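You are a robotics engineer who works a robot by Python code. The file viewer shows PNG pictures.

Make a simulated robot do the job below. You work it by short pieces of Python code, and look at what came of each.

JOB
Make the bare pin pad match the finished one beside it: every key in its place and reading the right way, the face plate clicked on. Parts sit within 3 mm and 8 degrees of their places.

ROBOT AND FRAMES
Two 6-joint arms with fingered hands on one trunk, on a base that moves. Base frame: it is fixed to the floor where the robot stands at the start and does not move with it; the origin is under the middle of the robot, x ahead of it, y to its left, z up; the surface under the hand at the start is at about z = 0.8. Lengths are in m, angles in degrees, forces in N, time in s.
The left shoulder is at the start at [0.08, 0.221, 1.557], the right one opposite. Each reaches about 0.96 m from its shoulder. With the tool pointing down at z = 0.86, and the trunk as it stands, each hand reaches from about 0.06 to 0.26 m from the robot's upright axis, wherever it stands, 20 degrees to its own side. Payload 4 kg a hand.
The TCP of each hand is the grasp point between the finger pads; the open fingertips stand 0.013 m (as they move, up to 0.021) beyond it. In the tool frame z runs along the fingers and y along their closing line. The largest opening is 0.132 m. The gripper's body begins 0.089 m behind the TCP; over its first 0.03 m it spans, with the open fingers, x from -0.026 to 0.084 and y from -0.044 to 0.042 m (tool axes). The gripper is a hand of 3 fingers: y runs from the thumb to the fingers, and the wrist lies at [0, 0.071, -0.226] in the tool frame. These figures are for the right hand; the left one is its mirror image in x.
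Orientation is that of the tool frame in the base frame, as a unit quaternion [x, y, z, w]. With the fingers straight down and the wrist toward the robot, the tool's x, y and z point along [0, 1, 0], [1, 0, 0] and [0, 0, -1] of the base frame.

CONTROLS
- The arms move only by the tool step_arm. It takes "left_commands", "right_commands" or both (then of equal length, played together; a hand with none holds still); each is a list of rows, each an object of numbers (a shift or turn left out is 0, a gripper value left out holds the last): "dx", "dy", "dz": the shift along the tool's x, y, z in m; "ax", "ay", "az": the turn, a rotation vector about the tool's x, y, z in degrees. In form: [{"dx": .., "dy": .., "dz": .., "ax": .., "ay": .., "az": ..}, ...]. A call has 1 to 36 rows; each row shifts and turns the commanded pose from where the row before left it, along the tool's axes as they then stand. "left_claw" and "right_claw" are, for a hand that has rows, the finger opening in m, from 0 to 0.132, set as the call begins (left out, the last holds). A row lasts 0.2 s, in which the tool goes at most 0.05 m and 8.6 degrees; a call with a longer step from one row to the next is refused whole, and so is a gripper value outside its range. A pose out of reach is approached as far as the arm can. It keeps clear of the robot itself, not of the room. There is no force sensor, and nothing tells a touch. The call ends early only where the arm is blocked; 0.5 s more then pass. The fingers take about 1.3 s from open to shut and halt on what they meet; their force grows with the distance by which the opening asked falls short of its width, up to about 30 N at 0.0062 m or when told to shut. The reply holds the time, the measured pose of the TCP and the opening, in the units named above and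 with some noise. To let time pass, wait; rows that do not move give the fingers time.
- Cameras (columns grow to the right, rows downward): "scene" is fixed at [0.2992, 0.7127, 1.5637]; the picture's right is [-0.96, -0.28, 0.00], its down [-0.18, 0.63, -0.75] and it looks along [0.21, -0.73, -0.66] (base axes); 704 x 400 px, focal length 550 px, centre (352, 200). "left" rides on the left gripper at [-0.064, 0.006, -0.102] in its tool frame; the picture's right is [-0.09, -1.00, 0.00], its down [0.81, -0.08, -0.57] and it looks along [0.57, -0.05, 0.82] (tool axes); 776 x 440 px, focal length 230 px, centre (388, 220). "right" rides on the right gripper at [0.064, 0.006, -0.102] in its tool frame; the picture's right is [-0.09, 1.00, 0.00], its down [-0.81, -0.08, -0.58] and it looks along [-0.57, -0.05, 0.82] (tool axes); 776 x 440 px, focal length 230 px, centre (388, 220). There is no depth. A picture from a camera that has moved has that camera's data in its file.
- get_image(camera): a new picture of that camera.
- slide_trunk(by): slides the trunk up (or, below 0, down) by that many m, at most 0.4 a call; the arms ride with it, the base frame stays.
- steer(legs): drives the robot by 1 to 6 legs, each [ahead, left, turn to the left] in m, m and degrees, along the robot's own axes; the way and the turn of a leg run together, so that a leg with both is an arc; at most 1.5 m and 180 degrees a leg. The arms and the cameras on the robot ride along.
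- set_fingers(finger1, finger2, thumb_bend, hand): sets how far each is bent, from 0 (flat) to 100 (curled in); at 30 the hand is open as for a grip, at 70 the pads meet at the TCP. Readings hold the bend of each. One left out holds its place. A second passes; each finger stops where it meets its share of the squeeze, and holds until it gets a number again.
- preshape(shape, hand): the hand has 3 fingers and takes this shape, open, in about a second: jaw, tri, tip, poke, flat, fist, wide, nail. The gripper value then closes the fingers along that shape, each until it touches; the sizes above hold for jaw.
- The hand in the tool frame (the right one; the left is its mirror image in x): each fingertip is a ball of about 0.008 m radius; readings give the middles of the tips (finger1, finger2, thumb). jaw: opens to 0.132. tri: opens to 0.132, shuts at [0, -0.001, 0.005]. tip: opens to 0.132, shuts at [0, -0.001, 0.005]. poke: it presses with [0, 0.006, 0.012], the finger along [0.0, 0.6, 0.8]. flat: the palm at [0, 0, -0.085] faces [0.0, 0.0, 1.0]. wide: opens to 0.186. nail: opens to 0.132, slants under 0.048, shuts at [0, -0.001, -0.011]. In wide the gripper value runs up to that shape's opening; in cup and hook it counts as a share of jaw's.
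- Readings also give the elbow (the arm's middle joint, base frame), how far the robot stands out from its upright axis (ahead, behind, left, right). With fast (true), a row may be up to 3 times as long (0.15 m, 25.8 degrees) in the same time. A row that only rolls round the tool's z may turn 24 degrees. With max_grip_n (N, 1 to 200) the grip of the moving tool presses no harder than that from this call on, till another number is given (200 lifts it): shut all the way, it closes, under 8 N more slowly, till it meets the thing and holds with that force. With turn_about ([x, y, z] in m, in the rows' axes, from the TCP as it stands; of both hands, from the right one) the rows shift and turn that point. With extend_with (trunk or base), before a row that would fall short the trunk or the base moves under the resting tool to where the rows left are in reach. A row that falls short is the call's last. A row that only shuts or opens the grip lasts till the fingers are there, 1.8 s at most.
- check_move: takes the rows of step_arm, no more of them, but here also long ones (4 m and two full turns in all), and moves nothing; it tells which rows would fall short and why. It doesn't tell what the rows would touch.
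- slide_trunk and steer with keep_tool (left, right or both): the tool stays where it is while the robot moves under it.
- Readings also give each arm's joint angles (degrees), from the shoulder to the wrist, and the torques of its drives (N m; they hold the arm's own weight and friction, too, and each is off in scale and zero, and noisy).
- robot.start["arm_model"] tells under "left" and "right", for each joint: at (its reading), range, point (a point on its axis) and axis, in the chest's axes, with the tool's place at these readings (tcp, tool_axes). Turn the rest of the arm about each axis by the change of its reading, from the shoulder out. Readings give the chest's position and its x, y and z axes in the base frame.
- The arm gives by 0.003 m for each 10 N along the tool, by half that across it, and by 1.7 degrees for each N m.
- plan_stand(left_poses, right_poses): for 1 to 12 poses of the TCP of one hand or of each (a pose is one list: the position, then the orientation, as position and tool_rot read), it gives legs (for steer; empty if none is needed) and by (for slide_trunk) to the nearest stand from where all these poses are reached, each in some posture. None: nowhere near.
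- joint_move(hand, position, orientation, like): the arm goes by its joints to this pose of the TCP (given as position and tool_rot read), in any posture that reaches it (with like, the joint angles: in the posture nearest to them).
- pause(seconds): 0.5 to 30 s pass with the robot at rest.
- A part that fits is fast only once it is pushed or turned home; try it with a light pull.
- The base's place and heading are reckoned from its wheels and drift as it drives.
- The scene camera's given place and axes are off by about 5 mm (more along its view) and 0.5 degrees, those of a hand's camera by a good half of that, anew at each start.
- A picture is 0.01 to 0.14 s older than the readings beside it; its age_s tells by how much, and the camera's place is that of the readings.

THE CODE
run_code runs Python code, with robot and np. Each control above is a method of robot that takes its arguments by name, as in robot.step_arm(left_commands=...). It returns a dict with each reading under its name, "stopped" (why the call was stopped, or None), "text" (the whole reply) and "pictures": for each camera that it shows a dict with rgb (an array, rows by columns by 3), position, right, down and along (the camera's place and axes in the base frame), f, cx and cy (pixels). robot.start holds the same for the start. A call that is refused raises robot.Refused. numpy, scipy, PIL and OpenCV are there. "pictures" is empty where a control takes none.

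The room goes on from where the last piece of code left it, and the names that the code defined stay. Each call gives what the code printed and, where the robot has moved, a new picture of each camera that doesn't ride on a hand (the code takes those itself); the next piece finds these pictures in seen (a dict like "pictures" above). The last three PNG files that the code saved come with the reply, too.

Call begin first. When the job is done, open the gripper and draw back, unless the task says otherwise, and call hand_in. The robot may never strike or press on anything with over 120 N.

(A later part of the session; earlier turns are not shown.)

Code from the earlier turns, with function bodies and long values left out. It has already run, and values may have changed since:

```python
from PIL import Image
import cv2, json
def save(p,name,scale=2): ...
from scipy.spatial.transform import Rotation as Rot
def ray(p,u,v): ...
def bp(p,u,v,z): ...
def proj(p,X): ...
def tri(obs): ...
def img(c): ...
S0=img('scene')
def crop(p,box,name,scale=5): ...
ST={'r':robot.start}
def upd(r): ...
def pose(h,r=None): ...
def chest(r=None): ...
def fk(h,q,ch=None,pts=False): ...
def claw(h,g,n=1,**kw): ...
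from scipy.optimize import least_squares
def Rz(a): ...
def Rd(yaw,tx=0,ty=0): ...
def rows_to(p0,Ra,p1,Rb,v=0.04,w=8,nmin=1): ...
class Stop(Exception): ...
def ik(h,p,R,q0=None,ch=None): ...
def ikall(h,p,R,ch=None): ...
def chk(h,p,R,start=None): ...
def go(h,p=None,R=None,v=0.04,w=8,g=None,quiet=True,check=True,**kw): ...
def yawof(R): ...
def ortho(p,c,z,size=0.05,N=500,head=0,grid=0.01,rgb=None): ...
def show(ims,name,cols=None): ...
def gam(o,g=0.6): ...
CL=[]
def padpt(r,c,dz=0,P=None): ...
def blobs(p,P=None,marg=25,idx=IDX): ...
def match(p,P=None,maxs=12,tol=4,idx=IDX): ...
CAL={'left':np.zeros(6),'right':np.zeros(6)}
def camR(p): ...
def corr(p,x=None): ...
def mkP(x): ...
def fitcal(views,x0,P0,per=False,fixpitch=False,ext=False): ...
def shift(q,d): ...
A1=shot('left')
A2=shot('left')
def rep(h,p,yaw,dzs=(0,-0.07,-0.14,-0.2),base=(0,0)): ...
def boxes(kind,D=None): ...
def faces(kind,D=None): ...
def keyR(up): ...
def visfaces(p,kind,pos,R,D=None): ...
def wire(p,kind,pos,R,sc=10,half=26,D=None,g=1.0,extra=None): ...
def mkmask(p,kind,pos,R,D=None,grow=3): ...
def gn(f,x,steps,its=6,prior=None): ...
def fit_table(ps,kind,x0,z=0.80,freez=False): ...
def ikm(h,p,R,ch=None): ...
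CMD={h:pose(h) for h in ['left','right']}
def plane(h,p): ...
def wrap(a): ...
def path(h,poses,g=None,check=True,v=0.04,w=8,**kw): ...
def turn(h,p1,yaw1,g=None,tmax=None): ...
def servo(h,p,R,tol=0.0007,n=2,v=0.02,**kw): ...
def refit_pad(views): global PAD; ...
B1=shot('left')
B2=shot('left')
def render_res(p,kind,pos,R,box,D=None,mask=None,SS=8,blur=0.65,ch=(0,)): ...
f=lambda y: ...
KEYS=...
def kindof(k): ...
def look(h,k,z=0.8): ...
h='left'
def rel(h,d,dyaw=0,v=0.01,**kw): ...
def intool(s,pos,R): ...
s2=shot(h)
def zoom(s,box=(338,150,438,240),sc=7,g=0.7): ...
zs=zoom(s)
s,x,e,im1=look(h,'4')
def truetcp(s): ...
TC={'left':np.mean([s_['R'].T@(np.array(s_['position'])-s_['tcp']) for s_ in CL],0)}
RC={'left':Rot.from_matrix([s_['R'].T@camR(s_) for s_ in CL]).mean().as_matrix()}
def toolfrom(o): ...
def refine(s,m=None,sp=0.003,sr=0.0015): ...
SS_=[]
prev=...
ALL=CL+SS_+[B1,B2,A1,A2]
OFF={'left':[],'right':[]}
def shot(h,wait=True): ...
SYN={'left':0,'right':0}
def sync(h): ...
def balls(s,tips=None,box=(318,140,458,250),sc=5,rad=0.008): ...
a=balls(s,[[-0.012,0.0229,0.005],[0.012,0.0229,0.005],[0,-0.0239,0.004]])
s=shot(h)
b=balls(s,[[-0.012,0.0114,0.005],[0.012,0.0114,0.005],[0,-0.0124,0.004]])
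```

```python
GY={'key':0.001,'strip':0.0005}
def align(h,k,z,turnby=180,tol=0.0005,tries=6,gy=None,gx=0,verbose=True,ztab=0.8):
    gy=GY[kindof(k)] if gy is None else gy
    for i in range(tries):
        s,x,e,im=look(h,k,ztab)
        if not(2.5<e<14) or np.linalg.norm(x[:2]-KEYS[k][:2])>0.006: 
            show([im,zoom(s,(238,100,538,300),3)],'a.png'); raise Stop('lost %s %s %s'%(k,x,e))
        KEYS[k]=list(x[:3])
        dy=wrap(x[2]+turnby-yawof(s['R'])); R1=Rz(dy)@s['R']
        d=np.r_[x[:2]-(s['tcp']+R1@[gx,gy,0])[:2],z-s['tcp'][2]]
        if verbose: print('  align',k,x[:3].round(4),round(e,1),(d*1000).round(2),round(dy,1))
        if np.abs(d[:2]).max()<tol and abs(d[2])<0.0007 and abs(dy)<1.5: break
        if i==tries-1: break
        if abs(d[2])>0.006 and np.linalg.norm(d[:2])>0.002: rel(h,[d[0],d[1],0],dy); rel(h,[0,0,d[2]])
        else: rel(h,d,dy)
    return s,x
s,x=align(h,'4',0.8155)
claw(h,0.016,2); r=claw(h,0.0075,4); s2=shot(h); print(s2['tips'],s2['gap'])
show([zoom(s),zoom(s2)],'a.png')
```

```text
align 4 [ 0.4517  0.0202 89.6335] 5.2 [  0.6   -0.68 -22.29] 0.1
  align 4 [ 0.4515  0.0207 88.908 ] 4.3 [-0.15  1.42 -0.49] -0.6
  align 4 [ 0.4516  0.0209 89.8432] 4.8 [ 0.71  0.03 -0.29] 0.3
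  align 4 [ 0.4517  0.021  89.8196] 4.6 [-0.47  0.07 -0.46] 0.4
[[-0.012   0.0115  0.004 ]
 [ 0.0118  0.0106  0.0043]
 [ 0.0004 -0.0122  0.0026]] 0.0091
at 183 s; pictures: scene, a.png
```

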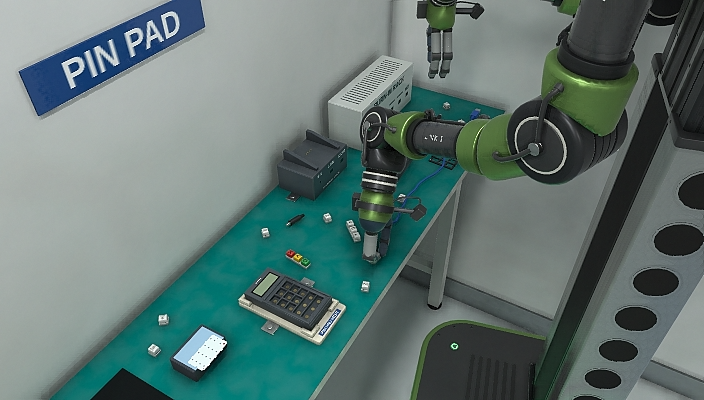

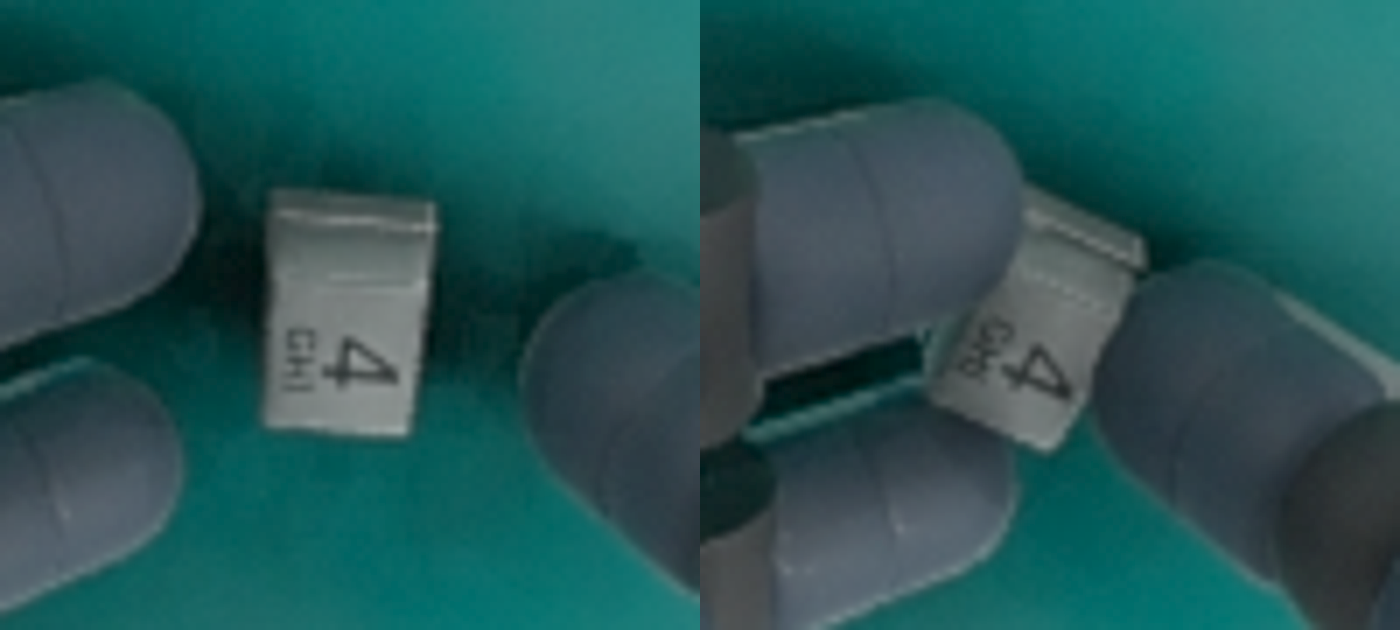

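```python
def fingermask(s,grow=0.001):
    "pixels hidden by or close to the fingers"
    q=corr(s); m=np.zeros((440,776),np.uint8); R=s['R']; t0=s['tcp']
    for i,t in enumerate(s['tips']):
        t=np.array(t,float); sg=-1 if i==2 else 1
        t[0]=0 if i==2 else 0.012*np.sign(t[0]); t[2]=0.0036 if i==2 else 0.0047
        rad=(0.0087 if i==2 else 0.0077)+grow; P=[]
        for L in (0,0.02):
            c=t0+R@(t+L*np.array([0,sg*0.8,-0.6])); a=c-q['position']; a/=np.linalg.norm(a); e1=np.cross(a,[0,0.3,1.]);e1/=np.linalg.norm(e1);e2=np.cross(a,e1)
            P.append(proj(q,c+rad*np.array([np.cos(k)*e1+np.sin(k)*e2 for k in np.linspace(0,2*np.pi,30)])))
        hull=cv2.convexHull(np.vstack(P).astype(np.float32))
        far=(i<2 and np.sign(t[0])!=np.sign(TC[s['h']][0]))
        if not far: cv2.fillConvexPoly(m,np.round((hull-0.5)*16).astype(np.int32),1,shift=4)
    return m
def fit_hand(s,kind,pos0,R0,free=(0,1,5),ch=(0,)):
    "pos0,R0: the part in the tool frame; free: shifts 0-2 and turns 3-5 along the tool's axes, about the cap"
    q=corr(s); q['ch']=ch; fm=fingermask(s); free=list(free); piv=np.array([0,0,0.010])
    def mk(y):
        z=np.zeros(6); z[free]=y; R=Rot.from_rotvec(np.radians(z[3:])).as_matrix()@R0; return pos0+z[:3]+R0@piv-R@piv,R
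    def world(y):
        p,R=mk(y); return s['tcp']+s['R']@p,s['R']@R
    y=np.zeros(len(free)); st=np.array([2e-4]*3+[1]*3)[free]
    for grow,blur in [(5,1.3),(3,0.8),(3,0.65)]:
        b,m=mkmask(q,kind,*world(y),grow=grow); m=m*(1-fm[b[1]:b[3],b[0]:b[2]])
        y,e=gn(lambda y:render_res(q,kind,*world(y),b,mask=m,blur=blur),y,st)
    p,R=mk(y); im=wire(q,kind,*world(y),half=36 if kind=='key' else 70,sc=8 if kind=='key' else 4,g=0.7)
    return p,R,e,im
def desc(p,R):
    "bottom middle in mm; heading of the legend's up from tool y; lean"
    z=R[:,2]; return 'pos %s up %.1f lean x %.1f y %.1f'%((p*1000).round(2),np.degrees(np.arctan2(R[0,1],R[1,1])),np.degrees(z[0]),np.degrees(z[1]))
p0,Rk=intool(s,np.array([x[0],x[1],x[3]]),keyR(x[2]-20))
p1,R1,e,im1=fit_hand(s2,'key',p0,Rk); print(desc(p0,Rk),'|',desc(p1,R1),e)
rel(h,[0,0,0.015],v=0.005); s3=shot(h)
p2,R2_,e,im2=fit_hand(s3,'key',p1,R1); print(desc(p2,R2_),e)
p3,R3_,e,im3=fit_hand(s3,'key',p2,R2_,free=range(6)); print(desc(p3,R3_),e)
show([im1,im2,im3,zoom(s3,sc=5)],'a.png',2)
```

```text
pos [-0.45  0.88 15.96] up 160.4 lean x -0.0 y 0.2 | pos [-0.1   2.16 15.96] up 157.8 lean x -0.1 y 0.2 4.151168257100639
pos [-0.72  1.11 15.96] up 161.2 lean x -0.0 y 0.2 3.8725363383460674
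pos [-0.92  0.73 17.45] up 162.5 lean x 10.9 y 3.0 3.3863562347011373
at 185 s; pictures: scene, a.png
```

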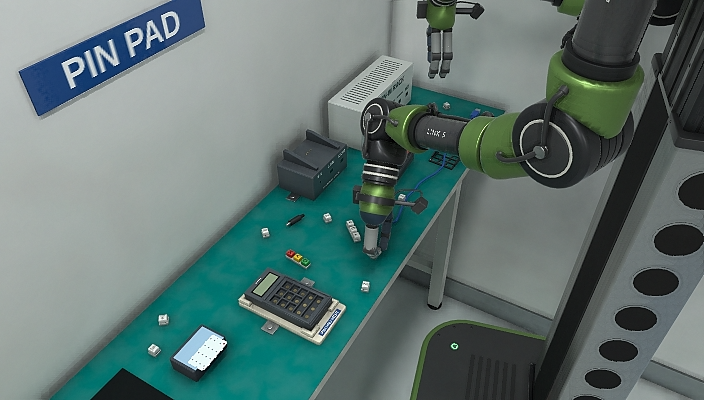

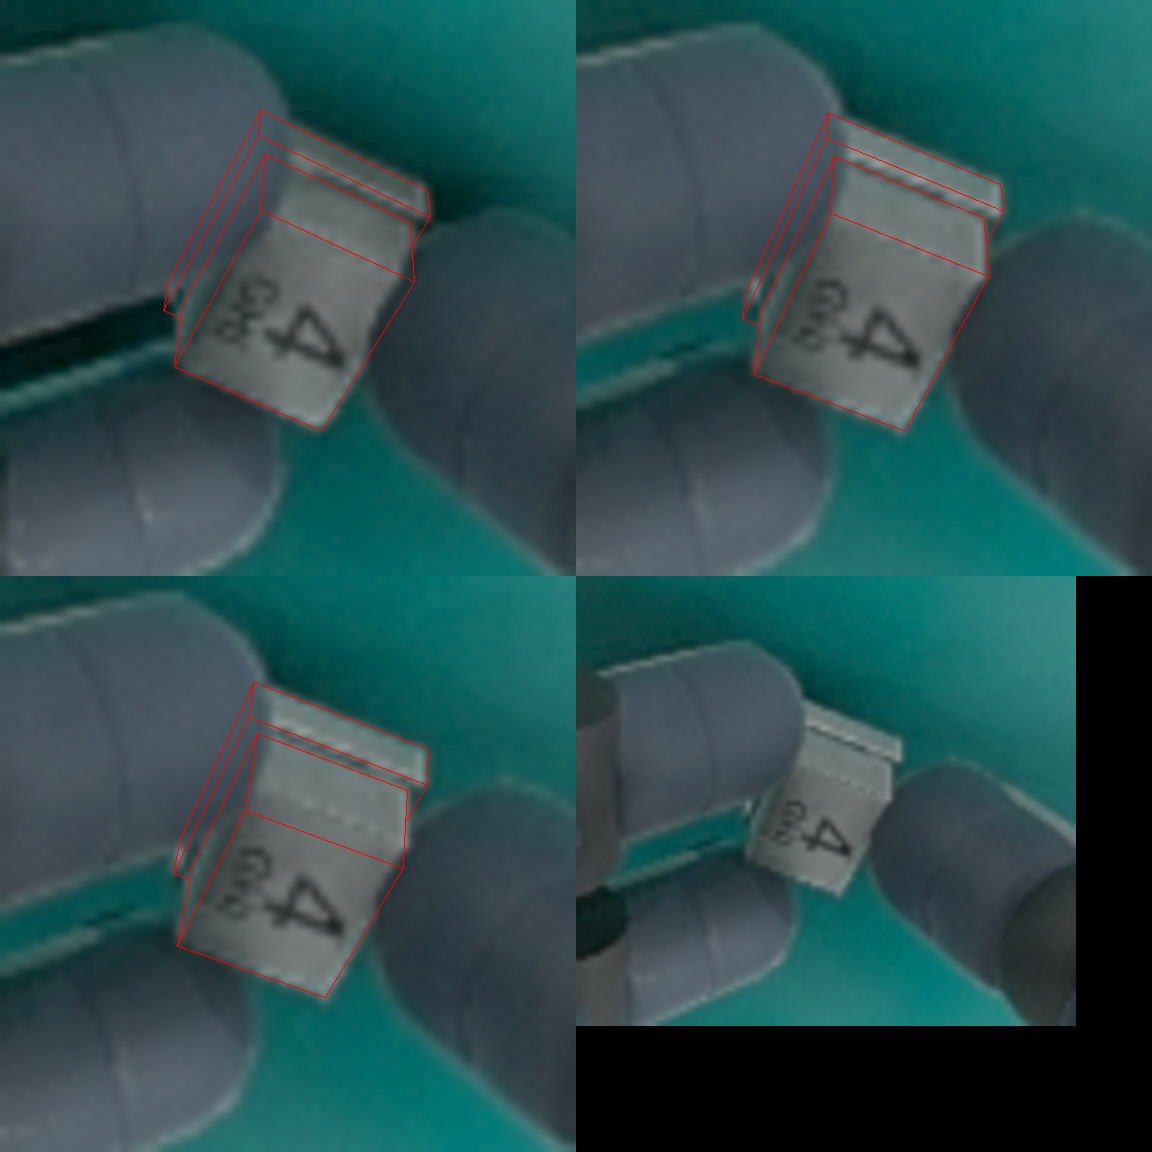

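```python
def sdf(P,c,th,a=6.5,b=5.5):
    Rm=np.array([[np.cos(th),np.sin(th)],[-np.sin(th),np.cos(th)]]); d=np.abs((P-c)@Rm.T)-[a,b]
    return np.linalg.norm(np.maximum(d,0),axis=-1)+np.minimum(d.max(-1),0)
ys=np.arange(25,-10,-0.01)
def touch(x,rad,c,th,sg=1):
    P=np.c_[np.full(len(ys),x),ys*sg]; k=np.nonzero(sdf(P,c,th)<=rad)[0]; return ys[k[0]] if len(k) else -99
for th in range(0,91,5):
    best=[]
    for cx in np.arange(-4,4.01,0.05):
        c=np.array([cx,0]); t=np.radians(th); f1,f2,tb=touch(-12,7.7,c,t),touch(12,7.7,c,t),touch(0,8.7,c,t,-1)
        best.append((max(f1,f2)+tb-16.4,cx,f1,f2,tb))
    print(th,np.round(min(best),2))
```

```text
0 [ 8.68 -0.   10.88 10.88 14.2 ]
5 [ 8.64 -0.05 10.77 10.8  14.24]
10 [ 8.5  -0.1  10.5  10.42 14.4 ]
15 [ 8.29  0.05  9.98  9.98 14.71]
20 [ 8.15  0.25  9.35  9.23 15.2 ]
25 [ 8.14  0.35  8.73  8.61 15.81]
30 [ 8.06  0.25  8.16  8.04 16.3 ]
35 [ 7.96 -0.    7.71  7.61 16.65]
40 [ 7.94 -0.3   7.41  7.43 16.91]
45 [ 8.05 -0.7   7.36  7.38 17.07]
50 [ 8.28 -1.1   7.54  7.54 17.14]
55 [ 8.62 -1.4   7.87  7.87 17.15]
60 [ 8.95 -1.5   8.21  8.28 17.07]
65 [ 9.19 -1.5   8.71  8.66 16.88]
70 [ 9.32 -1.3   9.19  9.16 16.53]
75 [ 9.35 -0.95  9.76  9.73 15.99]
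80 [ 9.39 -0.55 10.18 10.26 15.53]
85 [ 9.42 -0.25 10.49 10.55 15.27]
90 [ 9.42 -0.   10.62 10.62 15.2 ]
at 185 s; pictures: none, as the robot has not moved
```

```python
HP,HR=p2,R2_
go(h,[0.50,0.03,0.865],v=0.02)
turn(h,[0.54,0.03,0.865],125)
s=shot(h); HP2,HR2,e,im1=fit_hand(s,'key',HP,HR); print(desc(HP2,HR2),e,s['q'])
go(h,[0.535,0.025,0.8+0.008+HP2[2]],v=0.01)
s=shot(h); HP2,HR2,e,im2=fit_hand(s,'key',HP2,HR2); print(desc(HP2,HR2),e)
pw=s['tcp']+s['R']@HP2; Rw=s['R']@HR2; print('held at',pw,yawof(Rw))
claw(h,0.014,3)
KEYS['4']=[pw[0],pw[1],yawof(Rw)]
claw(h,0.025,2)
s4,x,e,im3=look(h,'4'); print(x,e,'landed off by (tool)',s4['R'].T@np.r_[x[:2]-s4['tcp'][:2]-(pw-s['tcp'])[:2],0]*1000,x[2]-yawof(Rw))
KEYS['4']=list(x[:3])
show([im1,im2,im3],'a.png')
```

```text
pos [-1.11  1.86 15.96] up 156.2 lean x -0.1 y 0.2 4.485985914193735 [-9.5, -9.1, 0.0, 86.1, 36.4, -52.2, 117.6]
pos [-1.05  1.87 15.96] up 156.6 lean x -0.1 y 0.2 4.094560722142103
held at [0.5354 0.0274 0.8075] -78.85944069555619
[  0.538    0.027  -73.9093   0.8   ] 5.593961578906885 landed off by (tool) [-1.7994 -1.9461 -0.0045] 4.950148128039345
at 198 s; pictures: scene, a.png
```

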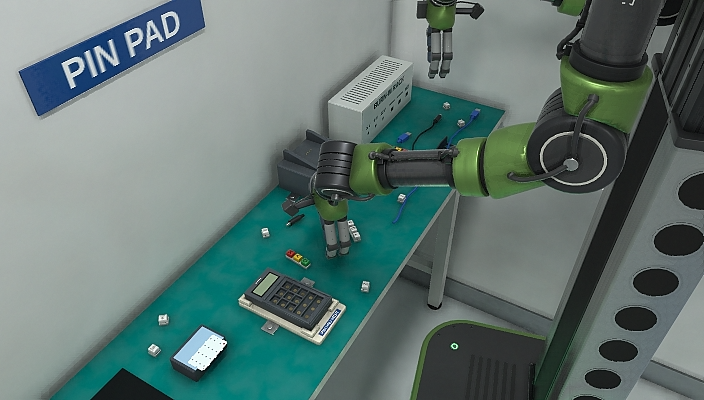

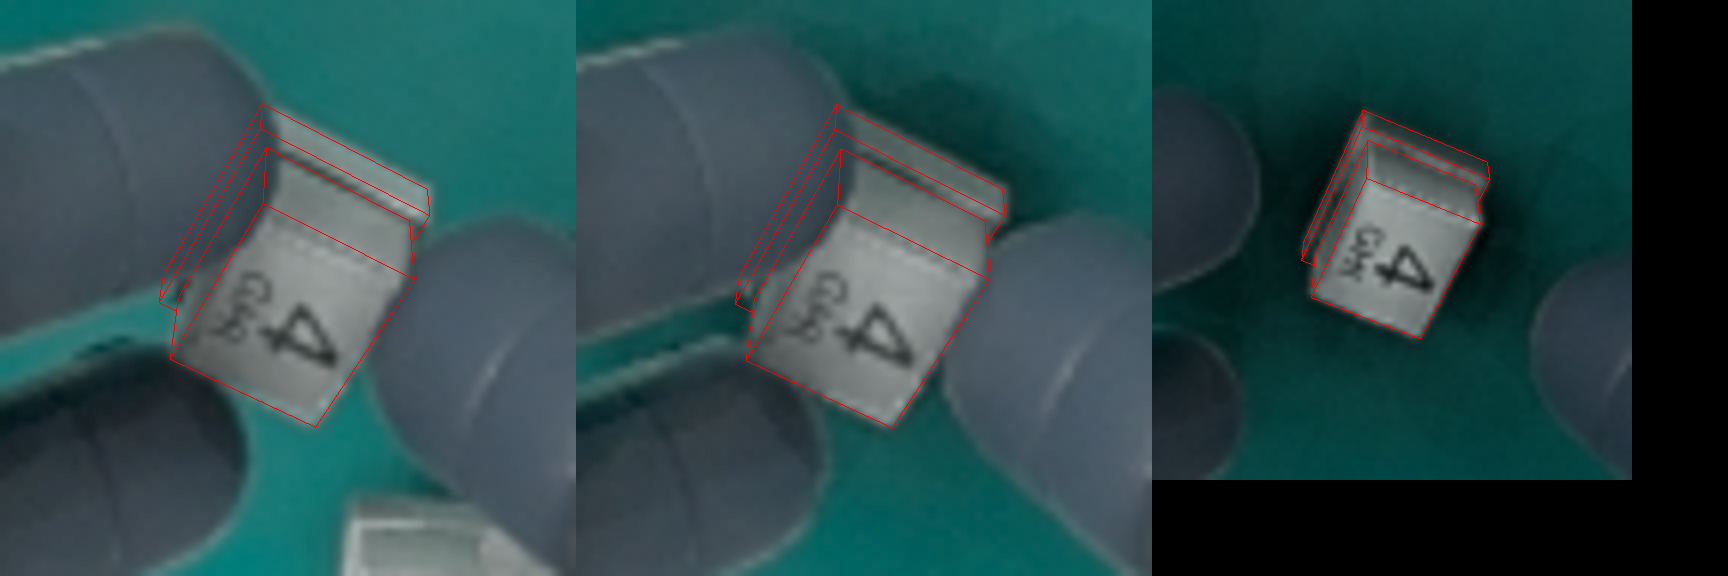

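```python
def grasp(h,k,z=0.814,gap=0.0065,gx=0.0004,turnby=180,pre=0.016,verbose=False,**kw):
    s,x=align(h,k,z,turnby=turnby,gx=gx,tol=0.0004,tries=8,verbose=verbose,**kw)
    p0,R0=intool(s,np.array([x[0],x[1],x[3]]),keyR(x[2]))
    claw(h,pre,2); claw(h,gap,4); s2=shot(h)
    best=None
    for a in (-20,0,20):
        f=fit_hand(s2,kindof(k),p0,Rot.from_euler('z',a,degrees=True).as_matrix()@R0)
        if best is None or f[2]<best[2]: best=f
    print('before',desc(p0,R0),'| gripped',desc(*best[:2]),round(best[2],1),s2['tips'][:,1:].ravel()*1000,ST['r'][h+'_bend'])
    return s,s2,best
s,s2,f=grasp(h,'4')
rel(h,[0,0,0.010],v=0.005); s3=shot(h); f3=fit_hand(s3,'key',f[0],f[1]); print(desc(*f3[:2]),f3[2])
robot.pause(seconds=8); s4=shot(h); f4=fit_hand(s4,'key',f[0],f[1]); print(desc(*f4[:2]),f4[2])
show([f[3],f3[3],f4[3]],'a.png')
```

```text
before pos [ 0.66  1.07 14.18] up 179.2 lean x 0.3 y -0.5 | gripped pos [-1.33  0.11 14.18] up -132.2 lean x -0.1 y -0.6 4.7 [ 13.6   5.2   3.3   1.4 -11.9   4.4] [66.0, 73.0, 68.0]
pos [-0.17  2.04 14.18] up -121.3 lean x -0.2 y -0.5 4.36314110424653
pos [ 1.62 -0.26 14.18] up -124.1 lean x -0.2 y -0.5 3.9126050501337186
at 218 s; pictures: scene, a.png
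```

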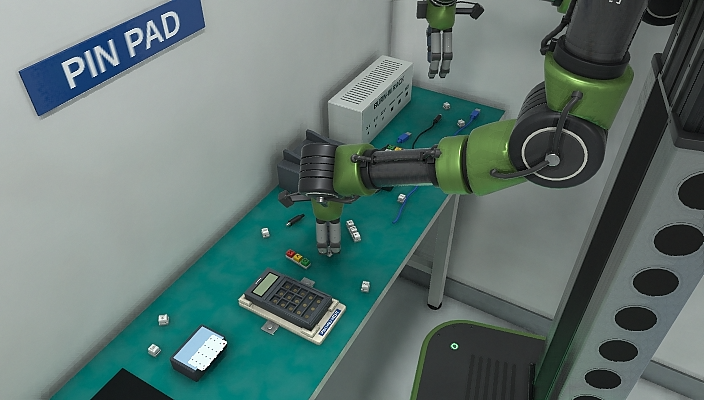

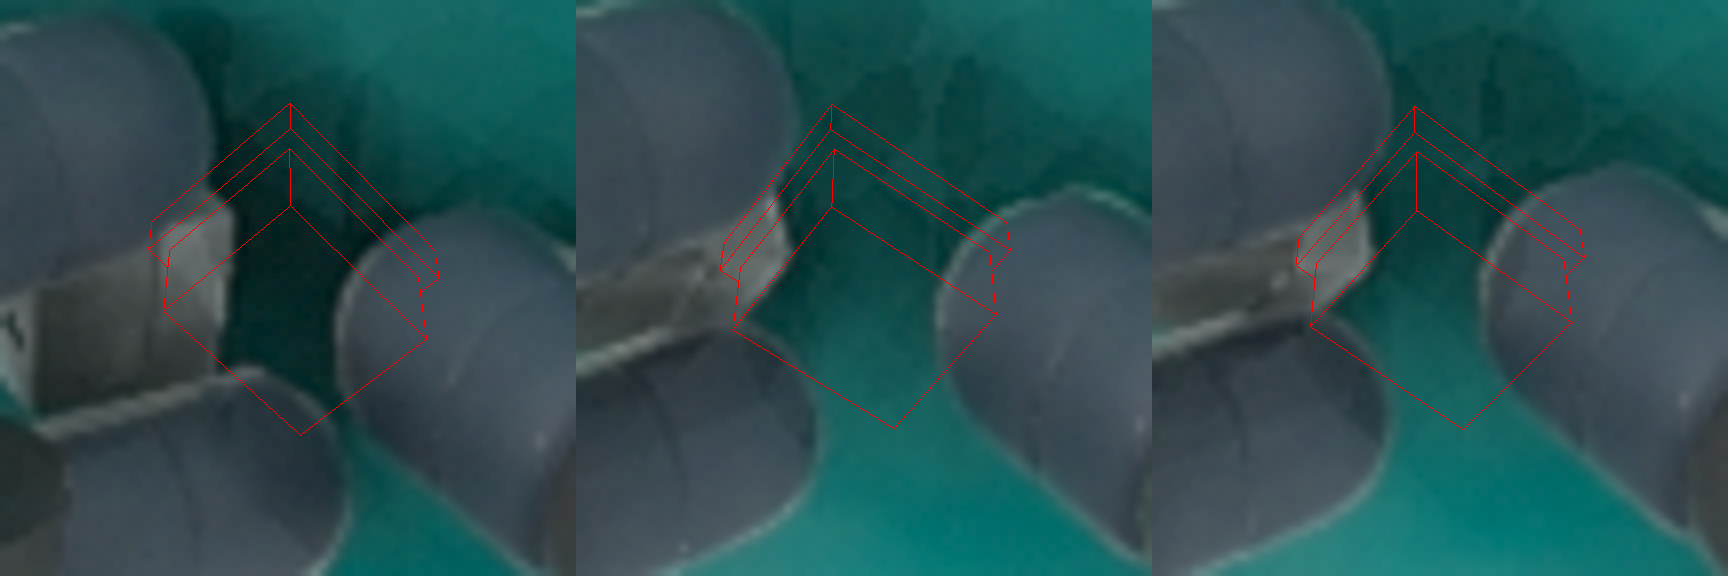

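```python
s=shot(h); print(s['tips'],ST['r']['left_bend'],s['tcp'])
show([zoom(s,(290,130,450,260),8)],'a.png')
crop(seen['scene'],(300,220,360,275),'b.png',14)
```

```text
[[-0.0123  0.0115  0.0047]
 [ 0.0119  0.0107  0.0052]
 [-0.0005 -0.0119  0.0044]] [68.0, 69.0, 68.0] [0.5383 0.026  0.8239]
at 218 s; pictures: scene, a.png, b.png
```

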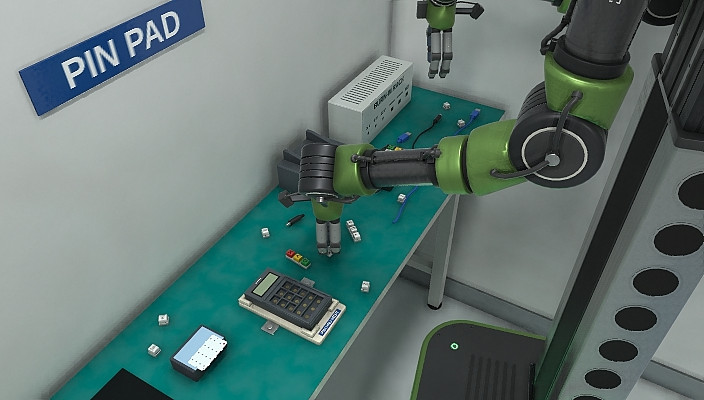

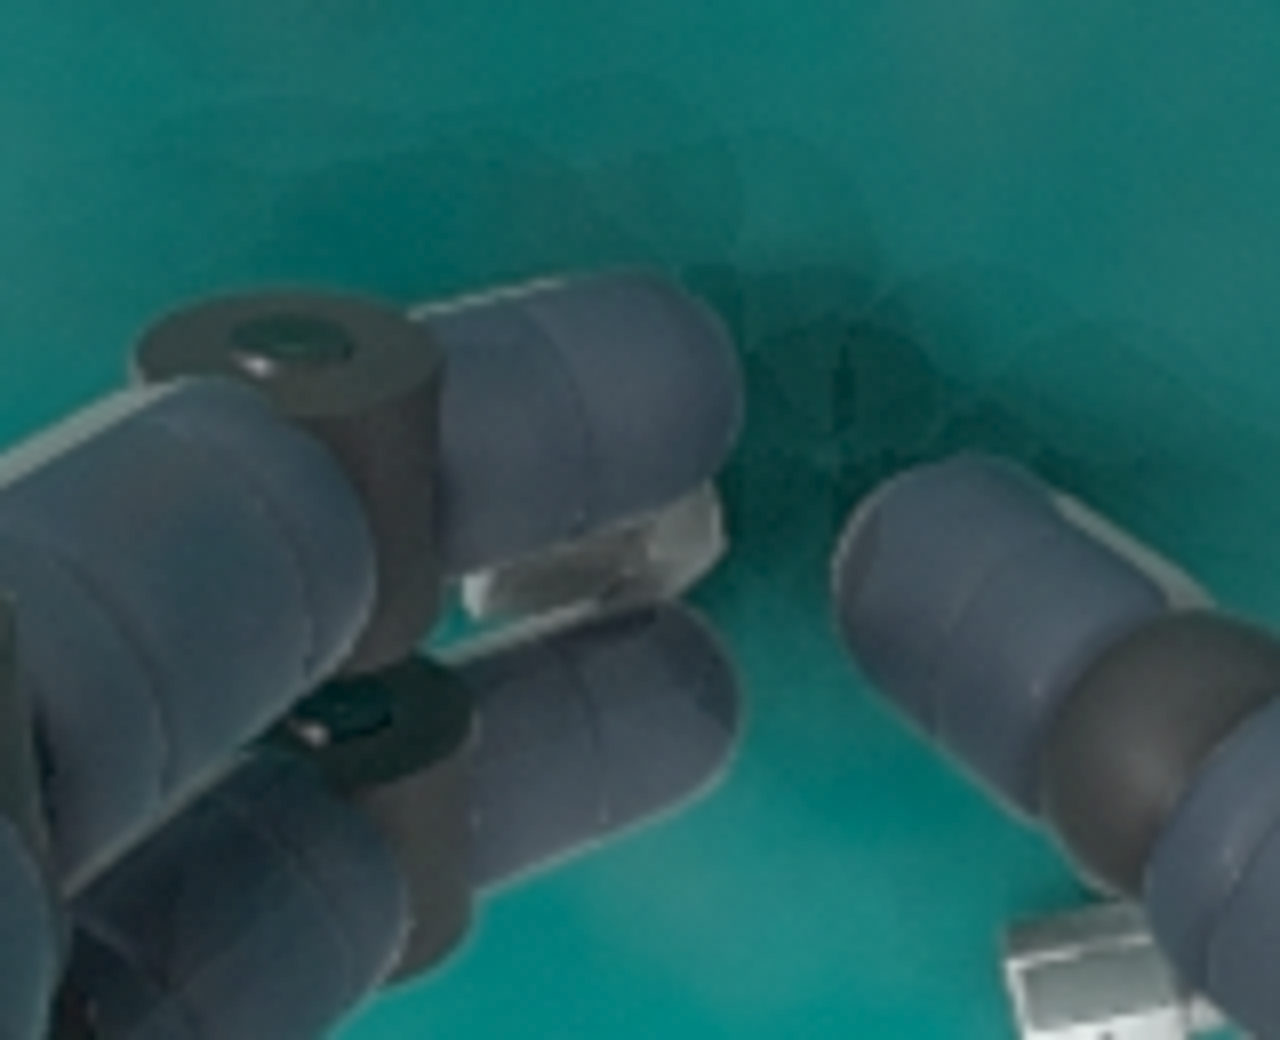

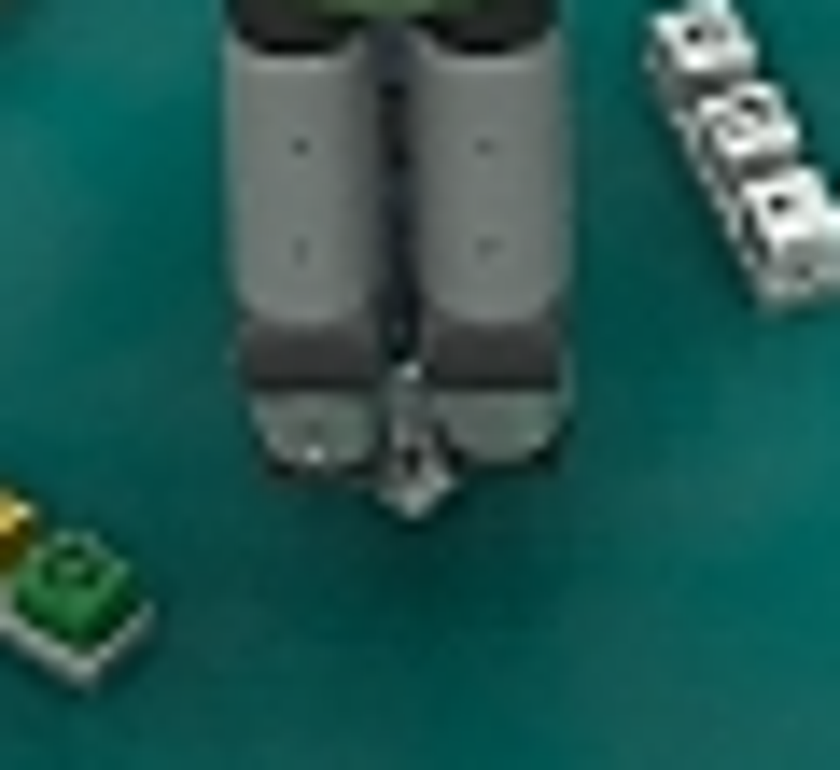

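```python
rel(h,[0,0,0.008])
ims=[]
for g in (0.05,0.09,0.13):
    claw(h,g,3); s=shot(h); ims.append(zoom(s,(220,130,400,280),4)); print(s['tips'])
    ims.append(np.array(Image.fromarray(img('scene')['rgb']).crop((290,215,362,275)).resize((720,600),Image.BICUBIC)))
show(ims[:4],'a.png',2);show(ims[4:],'b.png',2)
```

```text
[[-0.0122  0.0327  0.0047]
 [ 0.0126  0.0309  0.0054]
 [-0.0003 -0.0344  0.0038]]
[[-0.0116  0.0538  0.0049]
 [ 0.0115  0.0534  0.0057]
 [ 0.     -0.0546  0.0047]]
[[-0.0126  0.0728  0.005 ]
 [ 0.012   0.0734  0.0048]
 [ 0.0001 -0.0739  0.0035]]
at 226 s; pictures: scene, a.png, b.png
```

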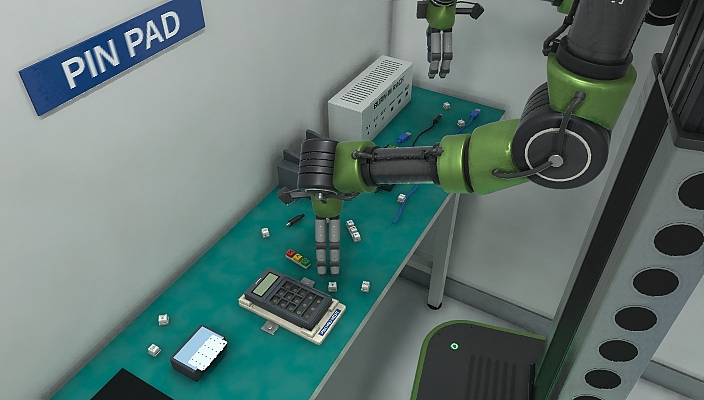

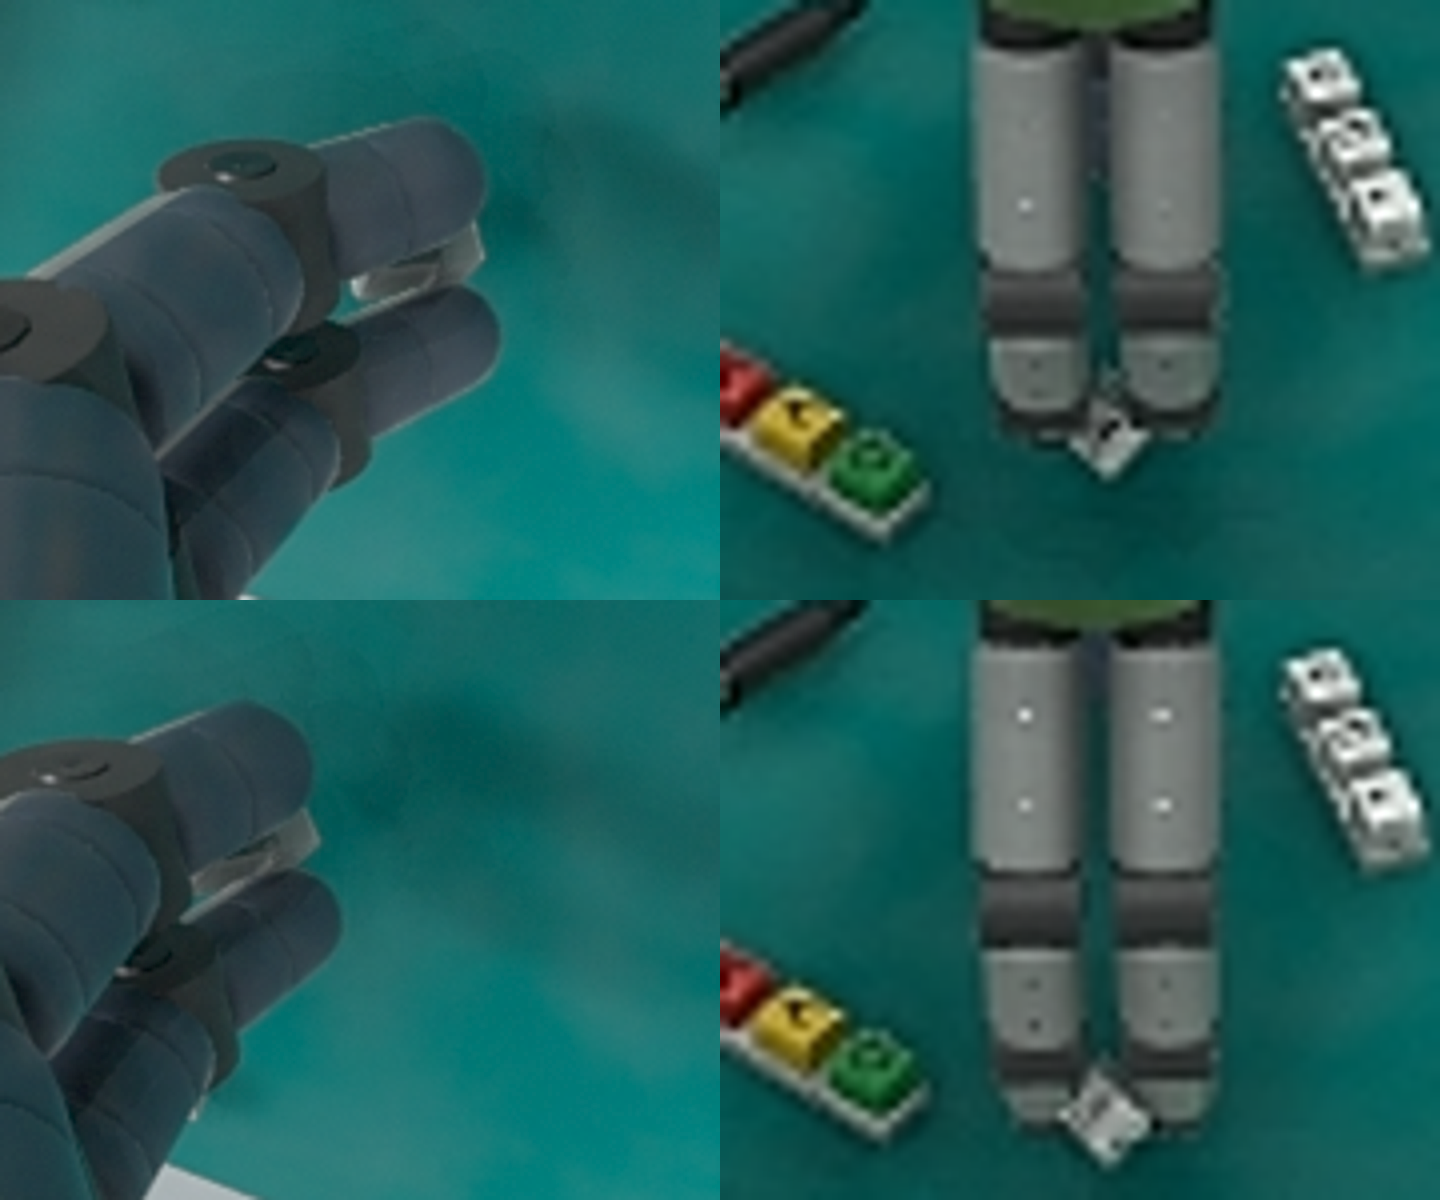

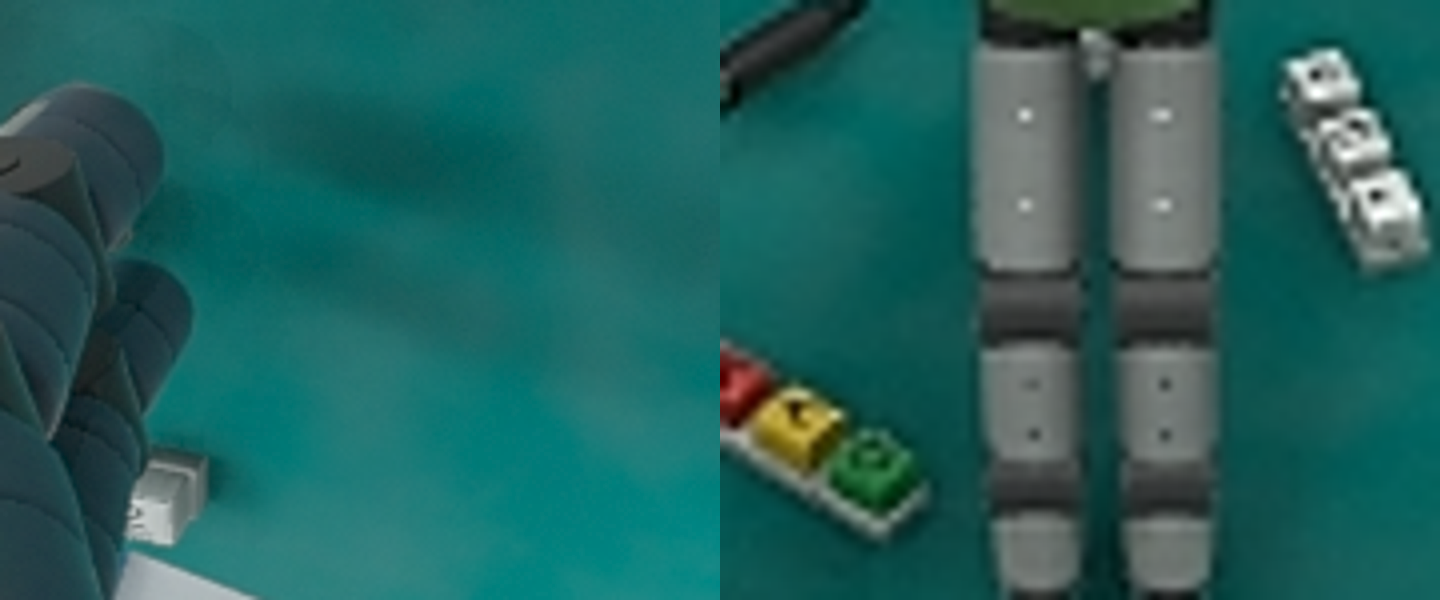

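```python
rel(h,[0,0,0.02]); pk=bp(S0,332.5,286,0.808); print(pk)
go(h,[0.50,0.09,0.86],Rd(106),g=0.07)
s=shot(h); save(s,'a.png'); show([ortho(corr(s),pk,0.812,0.05,600)],'b.png')
```

```text
[0.5077 0.111  0.808 ]
left at [0.5001 0.0887 0.8567] err mm [ 0.1 -1.3 -3.3] deg [-0.49  0.16 -0.26] q [4.2, -11.7, 0.0, 87.2, 42.2, -71.8, 89.2] gap 0.0717
at 229 s; pictures: scene, a.png, b.png
```

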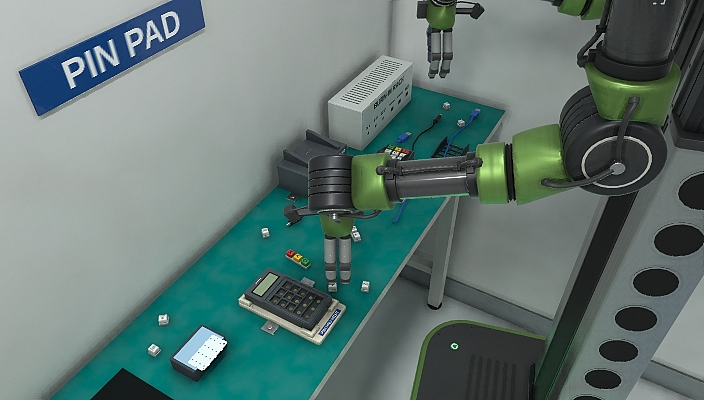

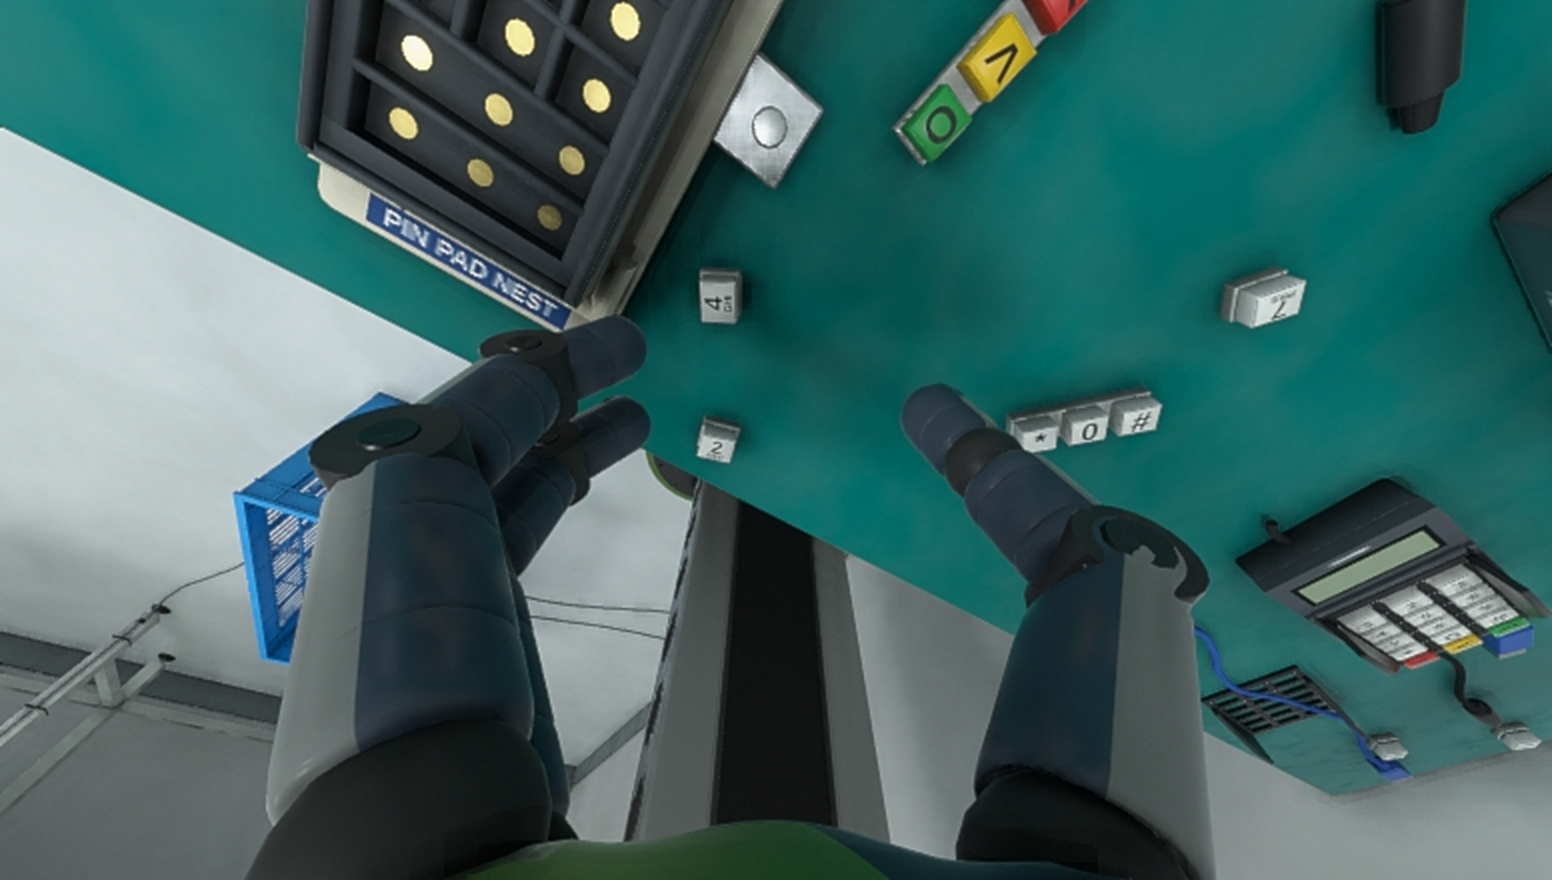

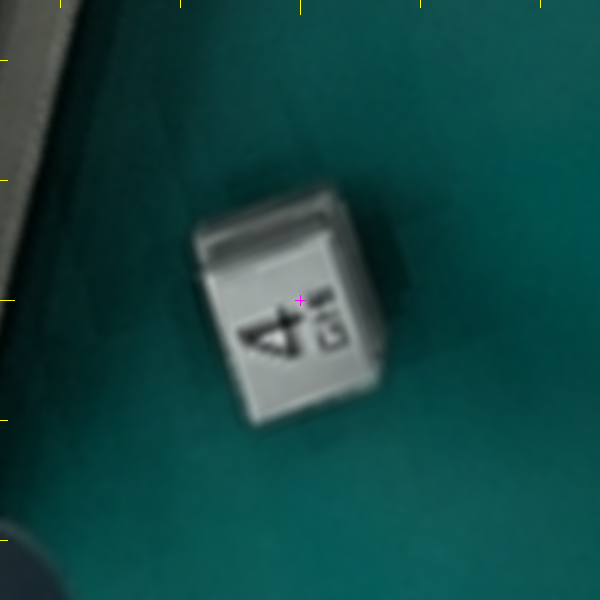

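```python
KEYS['4']=[0.5055,0.112,108]
go(h,[0.52,0.05,0.90],Rd(106),g=0.03)
def sf(h,f1=None,f2=None,th=None):
    a={k:float(v) for k,v in dict(finger1=f1,finger2=f2,thumb_bend=th).items() if v is not None}
    return upd(robot.set_fingers(hand=h,**a))
ims=[]
for a in [(40,60,60),(20,64,64),(0,66,66),(0,67,67),(0,67.5,67.5),(0,68,68),(0,68.5,68.5),(80,60,60),(90,60,60),(100,60,60),(100,67,67)]:
    r=sf(h,*a); print(a,(np.array(r['left_fingertips'])*1000).round(1).tolist(),r['left_bend'],r['left_finger_gap'],r['clock'])
    if a in [(0,67,67),(80,60,60),(90,60,60),(100,67,67)]: ims.append(img(h)['rgb'])
show(ims,'a.png',2)
```

```text
(40, 60, 60) [[-11.7, 55.4, 5.3], [12.1, 23.9, 5.1], [-0.2, -24.6, 3.1]] [41.0, 60.0, 60.0] 0.0675 230.9
(20, 64, 64) [[-12.6, 81.4, 0.9], [12.6, 18.2, 4.8], [-0.2, -19.7, 3.7]] [22.0, 64.0, 63.0] 0.0875 232.2
(0, 66, 66) [[-11.7, 103.8, -13.6], [12.8, 15.2, 4.5], [-0.1, -16.2, 3.4]] [0.0, 66.0, 66.0] 0.1067 233.1
(0, 67, 67) [[-11.9, 104.1, -12.6], [12.6, 12.3, 4.9], [0.0, -13.7, 5.1]] [0.0, 67.0, 67.0] 0.1048 234.0
(0, 67.5, 67.5) [[-11.9, 104.1, -12.6], [12.6, 12.3, 4.9], [0.0, -13.7, 5.1]] [0.0, 67.0, 67.0] 0.1048 234.9
(0, 68, 68) [[-11.9, 104.1, -12.6], [12.2, 11.4, 4.9], [0.0, -11.8, 4.6]] [0.0, 68.0, 67.0] 0.1031 235.8
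(0, 68.5, 68.5) [[-11.9, 104.1, -12.6], [12.2, 11.4, 4.9], [0.0, -11.8, 4.6]] [0.0, 68.0, 68.0] 0.1031 236.7
(80, 60, 60) [[-12.6, 30.5, 12.0], [11.3, 24.1, 4.6], [-0.4, -25.5, 4.3]] [54.0, 60.0, 60.0] 0.0434 238.1
(90, 60, 60) [[-11.8, -16.5, -15.8], [11.3, 24.1, 4.6], [-0.4, -25.5, 4.3]] [85.0, 60.0, 60.0] 0.0099 239.6
(100, 60, 60) [[-11.6, -21.8, -43.0], [11.3, 24.1, 4.6], [-0.4, -25.5, 4.3]] [99.0, 60.0, 60.0] 0.0333 240.7
(100, 67, 67) [[-12.5, -21.5, -43.8], [12.1, 12.9, 5.3], [-0.1, -13.8, 3.8]] [100.0, 67.0, 66.0] 0.0344 241.5
at 242 s; pictures: scene, a.png
```

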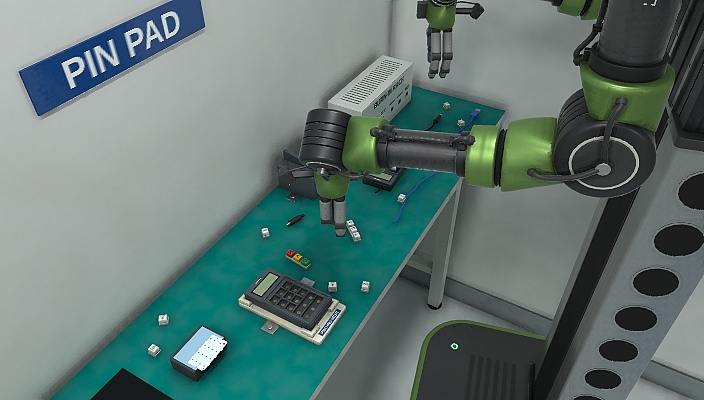

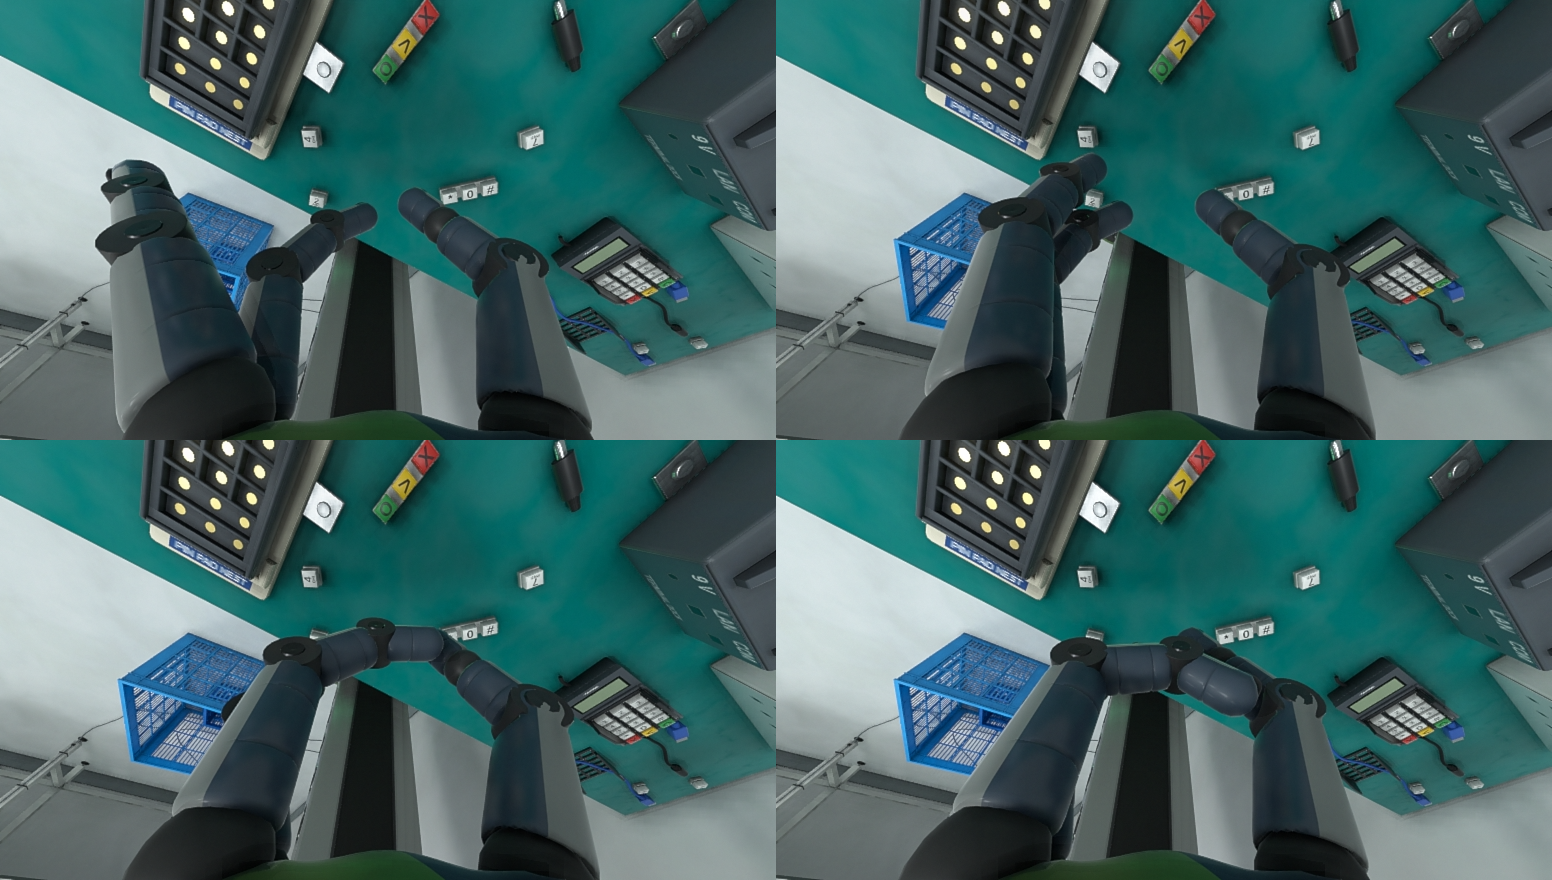

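```python
def pinchgeo(h,off,far=True):
    w=0.011 if off%180==0 else 0.013; L=w+0.0164; phi=np.degrees(np.arcsin(0.012/L)); dy=np.sqrt(L*L-0.012**2)
    sx=(1 if h=='left' else -1)*(1 if far else -1)
    T=np.array([0,-dy/2-0.0005]); u=np.array([sx*0.012,dy])/L; c=T+u*(0.0087+w/2)
    bend=68+(0.0243-dy)/0.0031
    return dict(turnby=off-sx*phi,gx=c[0],gy=c[1],bend=bend,u=u)
G=pinchgeo('left',90); print(G,pinchgeo('left',180))
sf(h,0,63,63); sf(h,0,63,63)
for y in (165,168,171,174): print(y,ikm(h,[0.505,0.118,0.815],Rd(y))[0].round(0),ikm(h,[0.505,0.118,0.86],Rd(y))[0].round(0))
turn(h,[0.505,0.105,0.87],166); go(h,[0.5065,0.118,0.845],v=0.015)
s,x,e,im=look(h,'4'); print(x,e,s['q']); save(s,'a.png'); show([im],'b.png')
```

```text
{'turnby': np.float64(65.9104938882194), 'gx': np.float64(0.0062040816326530595), 'gy': np.float64(-4.354552558479864e-05), 'bend': np.float64(67.18079900141483), 'u': array([0.4082, 0.9129])} {'turnby': np.float64(154.02644852145082), 'gx': np.float64(0.006218978102189781), 'gy': np.float64(-5.0501845652998686e-05), 'bend': np.float64(67.89274230380137), 'u': array([0.438, 0.899])}
165 [ -1. -15.   0.  82.  19. -29. 152.] [ -1. -18.   0.  93.  15. -37. 156.]
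168 [ -2. -15.   0.  82.  14. -28. 159.] [ -2. -18.   0.  93.  12. -36. 163.]
171 [ -3. -15.   0.  82.   9. -28. 167.] [ -3. -18.   0.  93.   7. -35. 169.]
174 [ -3. -15.   0.  82.   4. -27. 174.] [ -3. -18.   0.  93.   3. -35. 175.]
[  0.5061   0.1104 108.6537   0.8   ] 5.926001098867812 [-0.3, -17.3, 0.0, 89.4, 17.0, -33.9, 155.4]
at 248 s; pictures: scene, a.png, b.png
```

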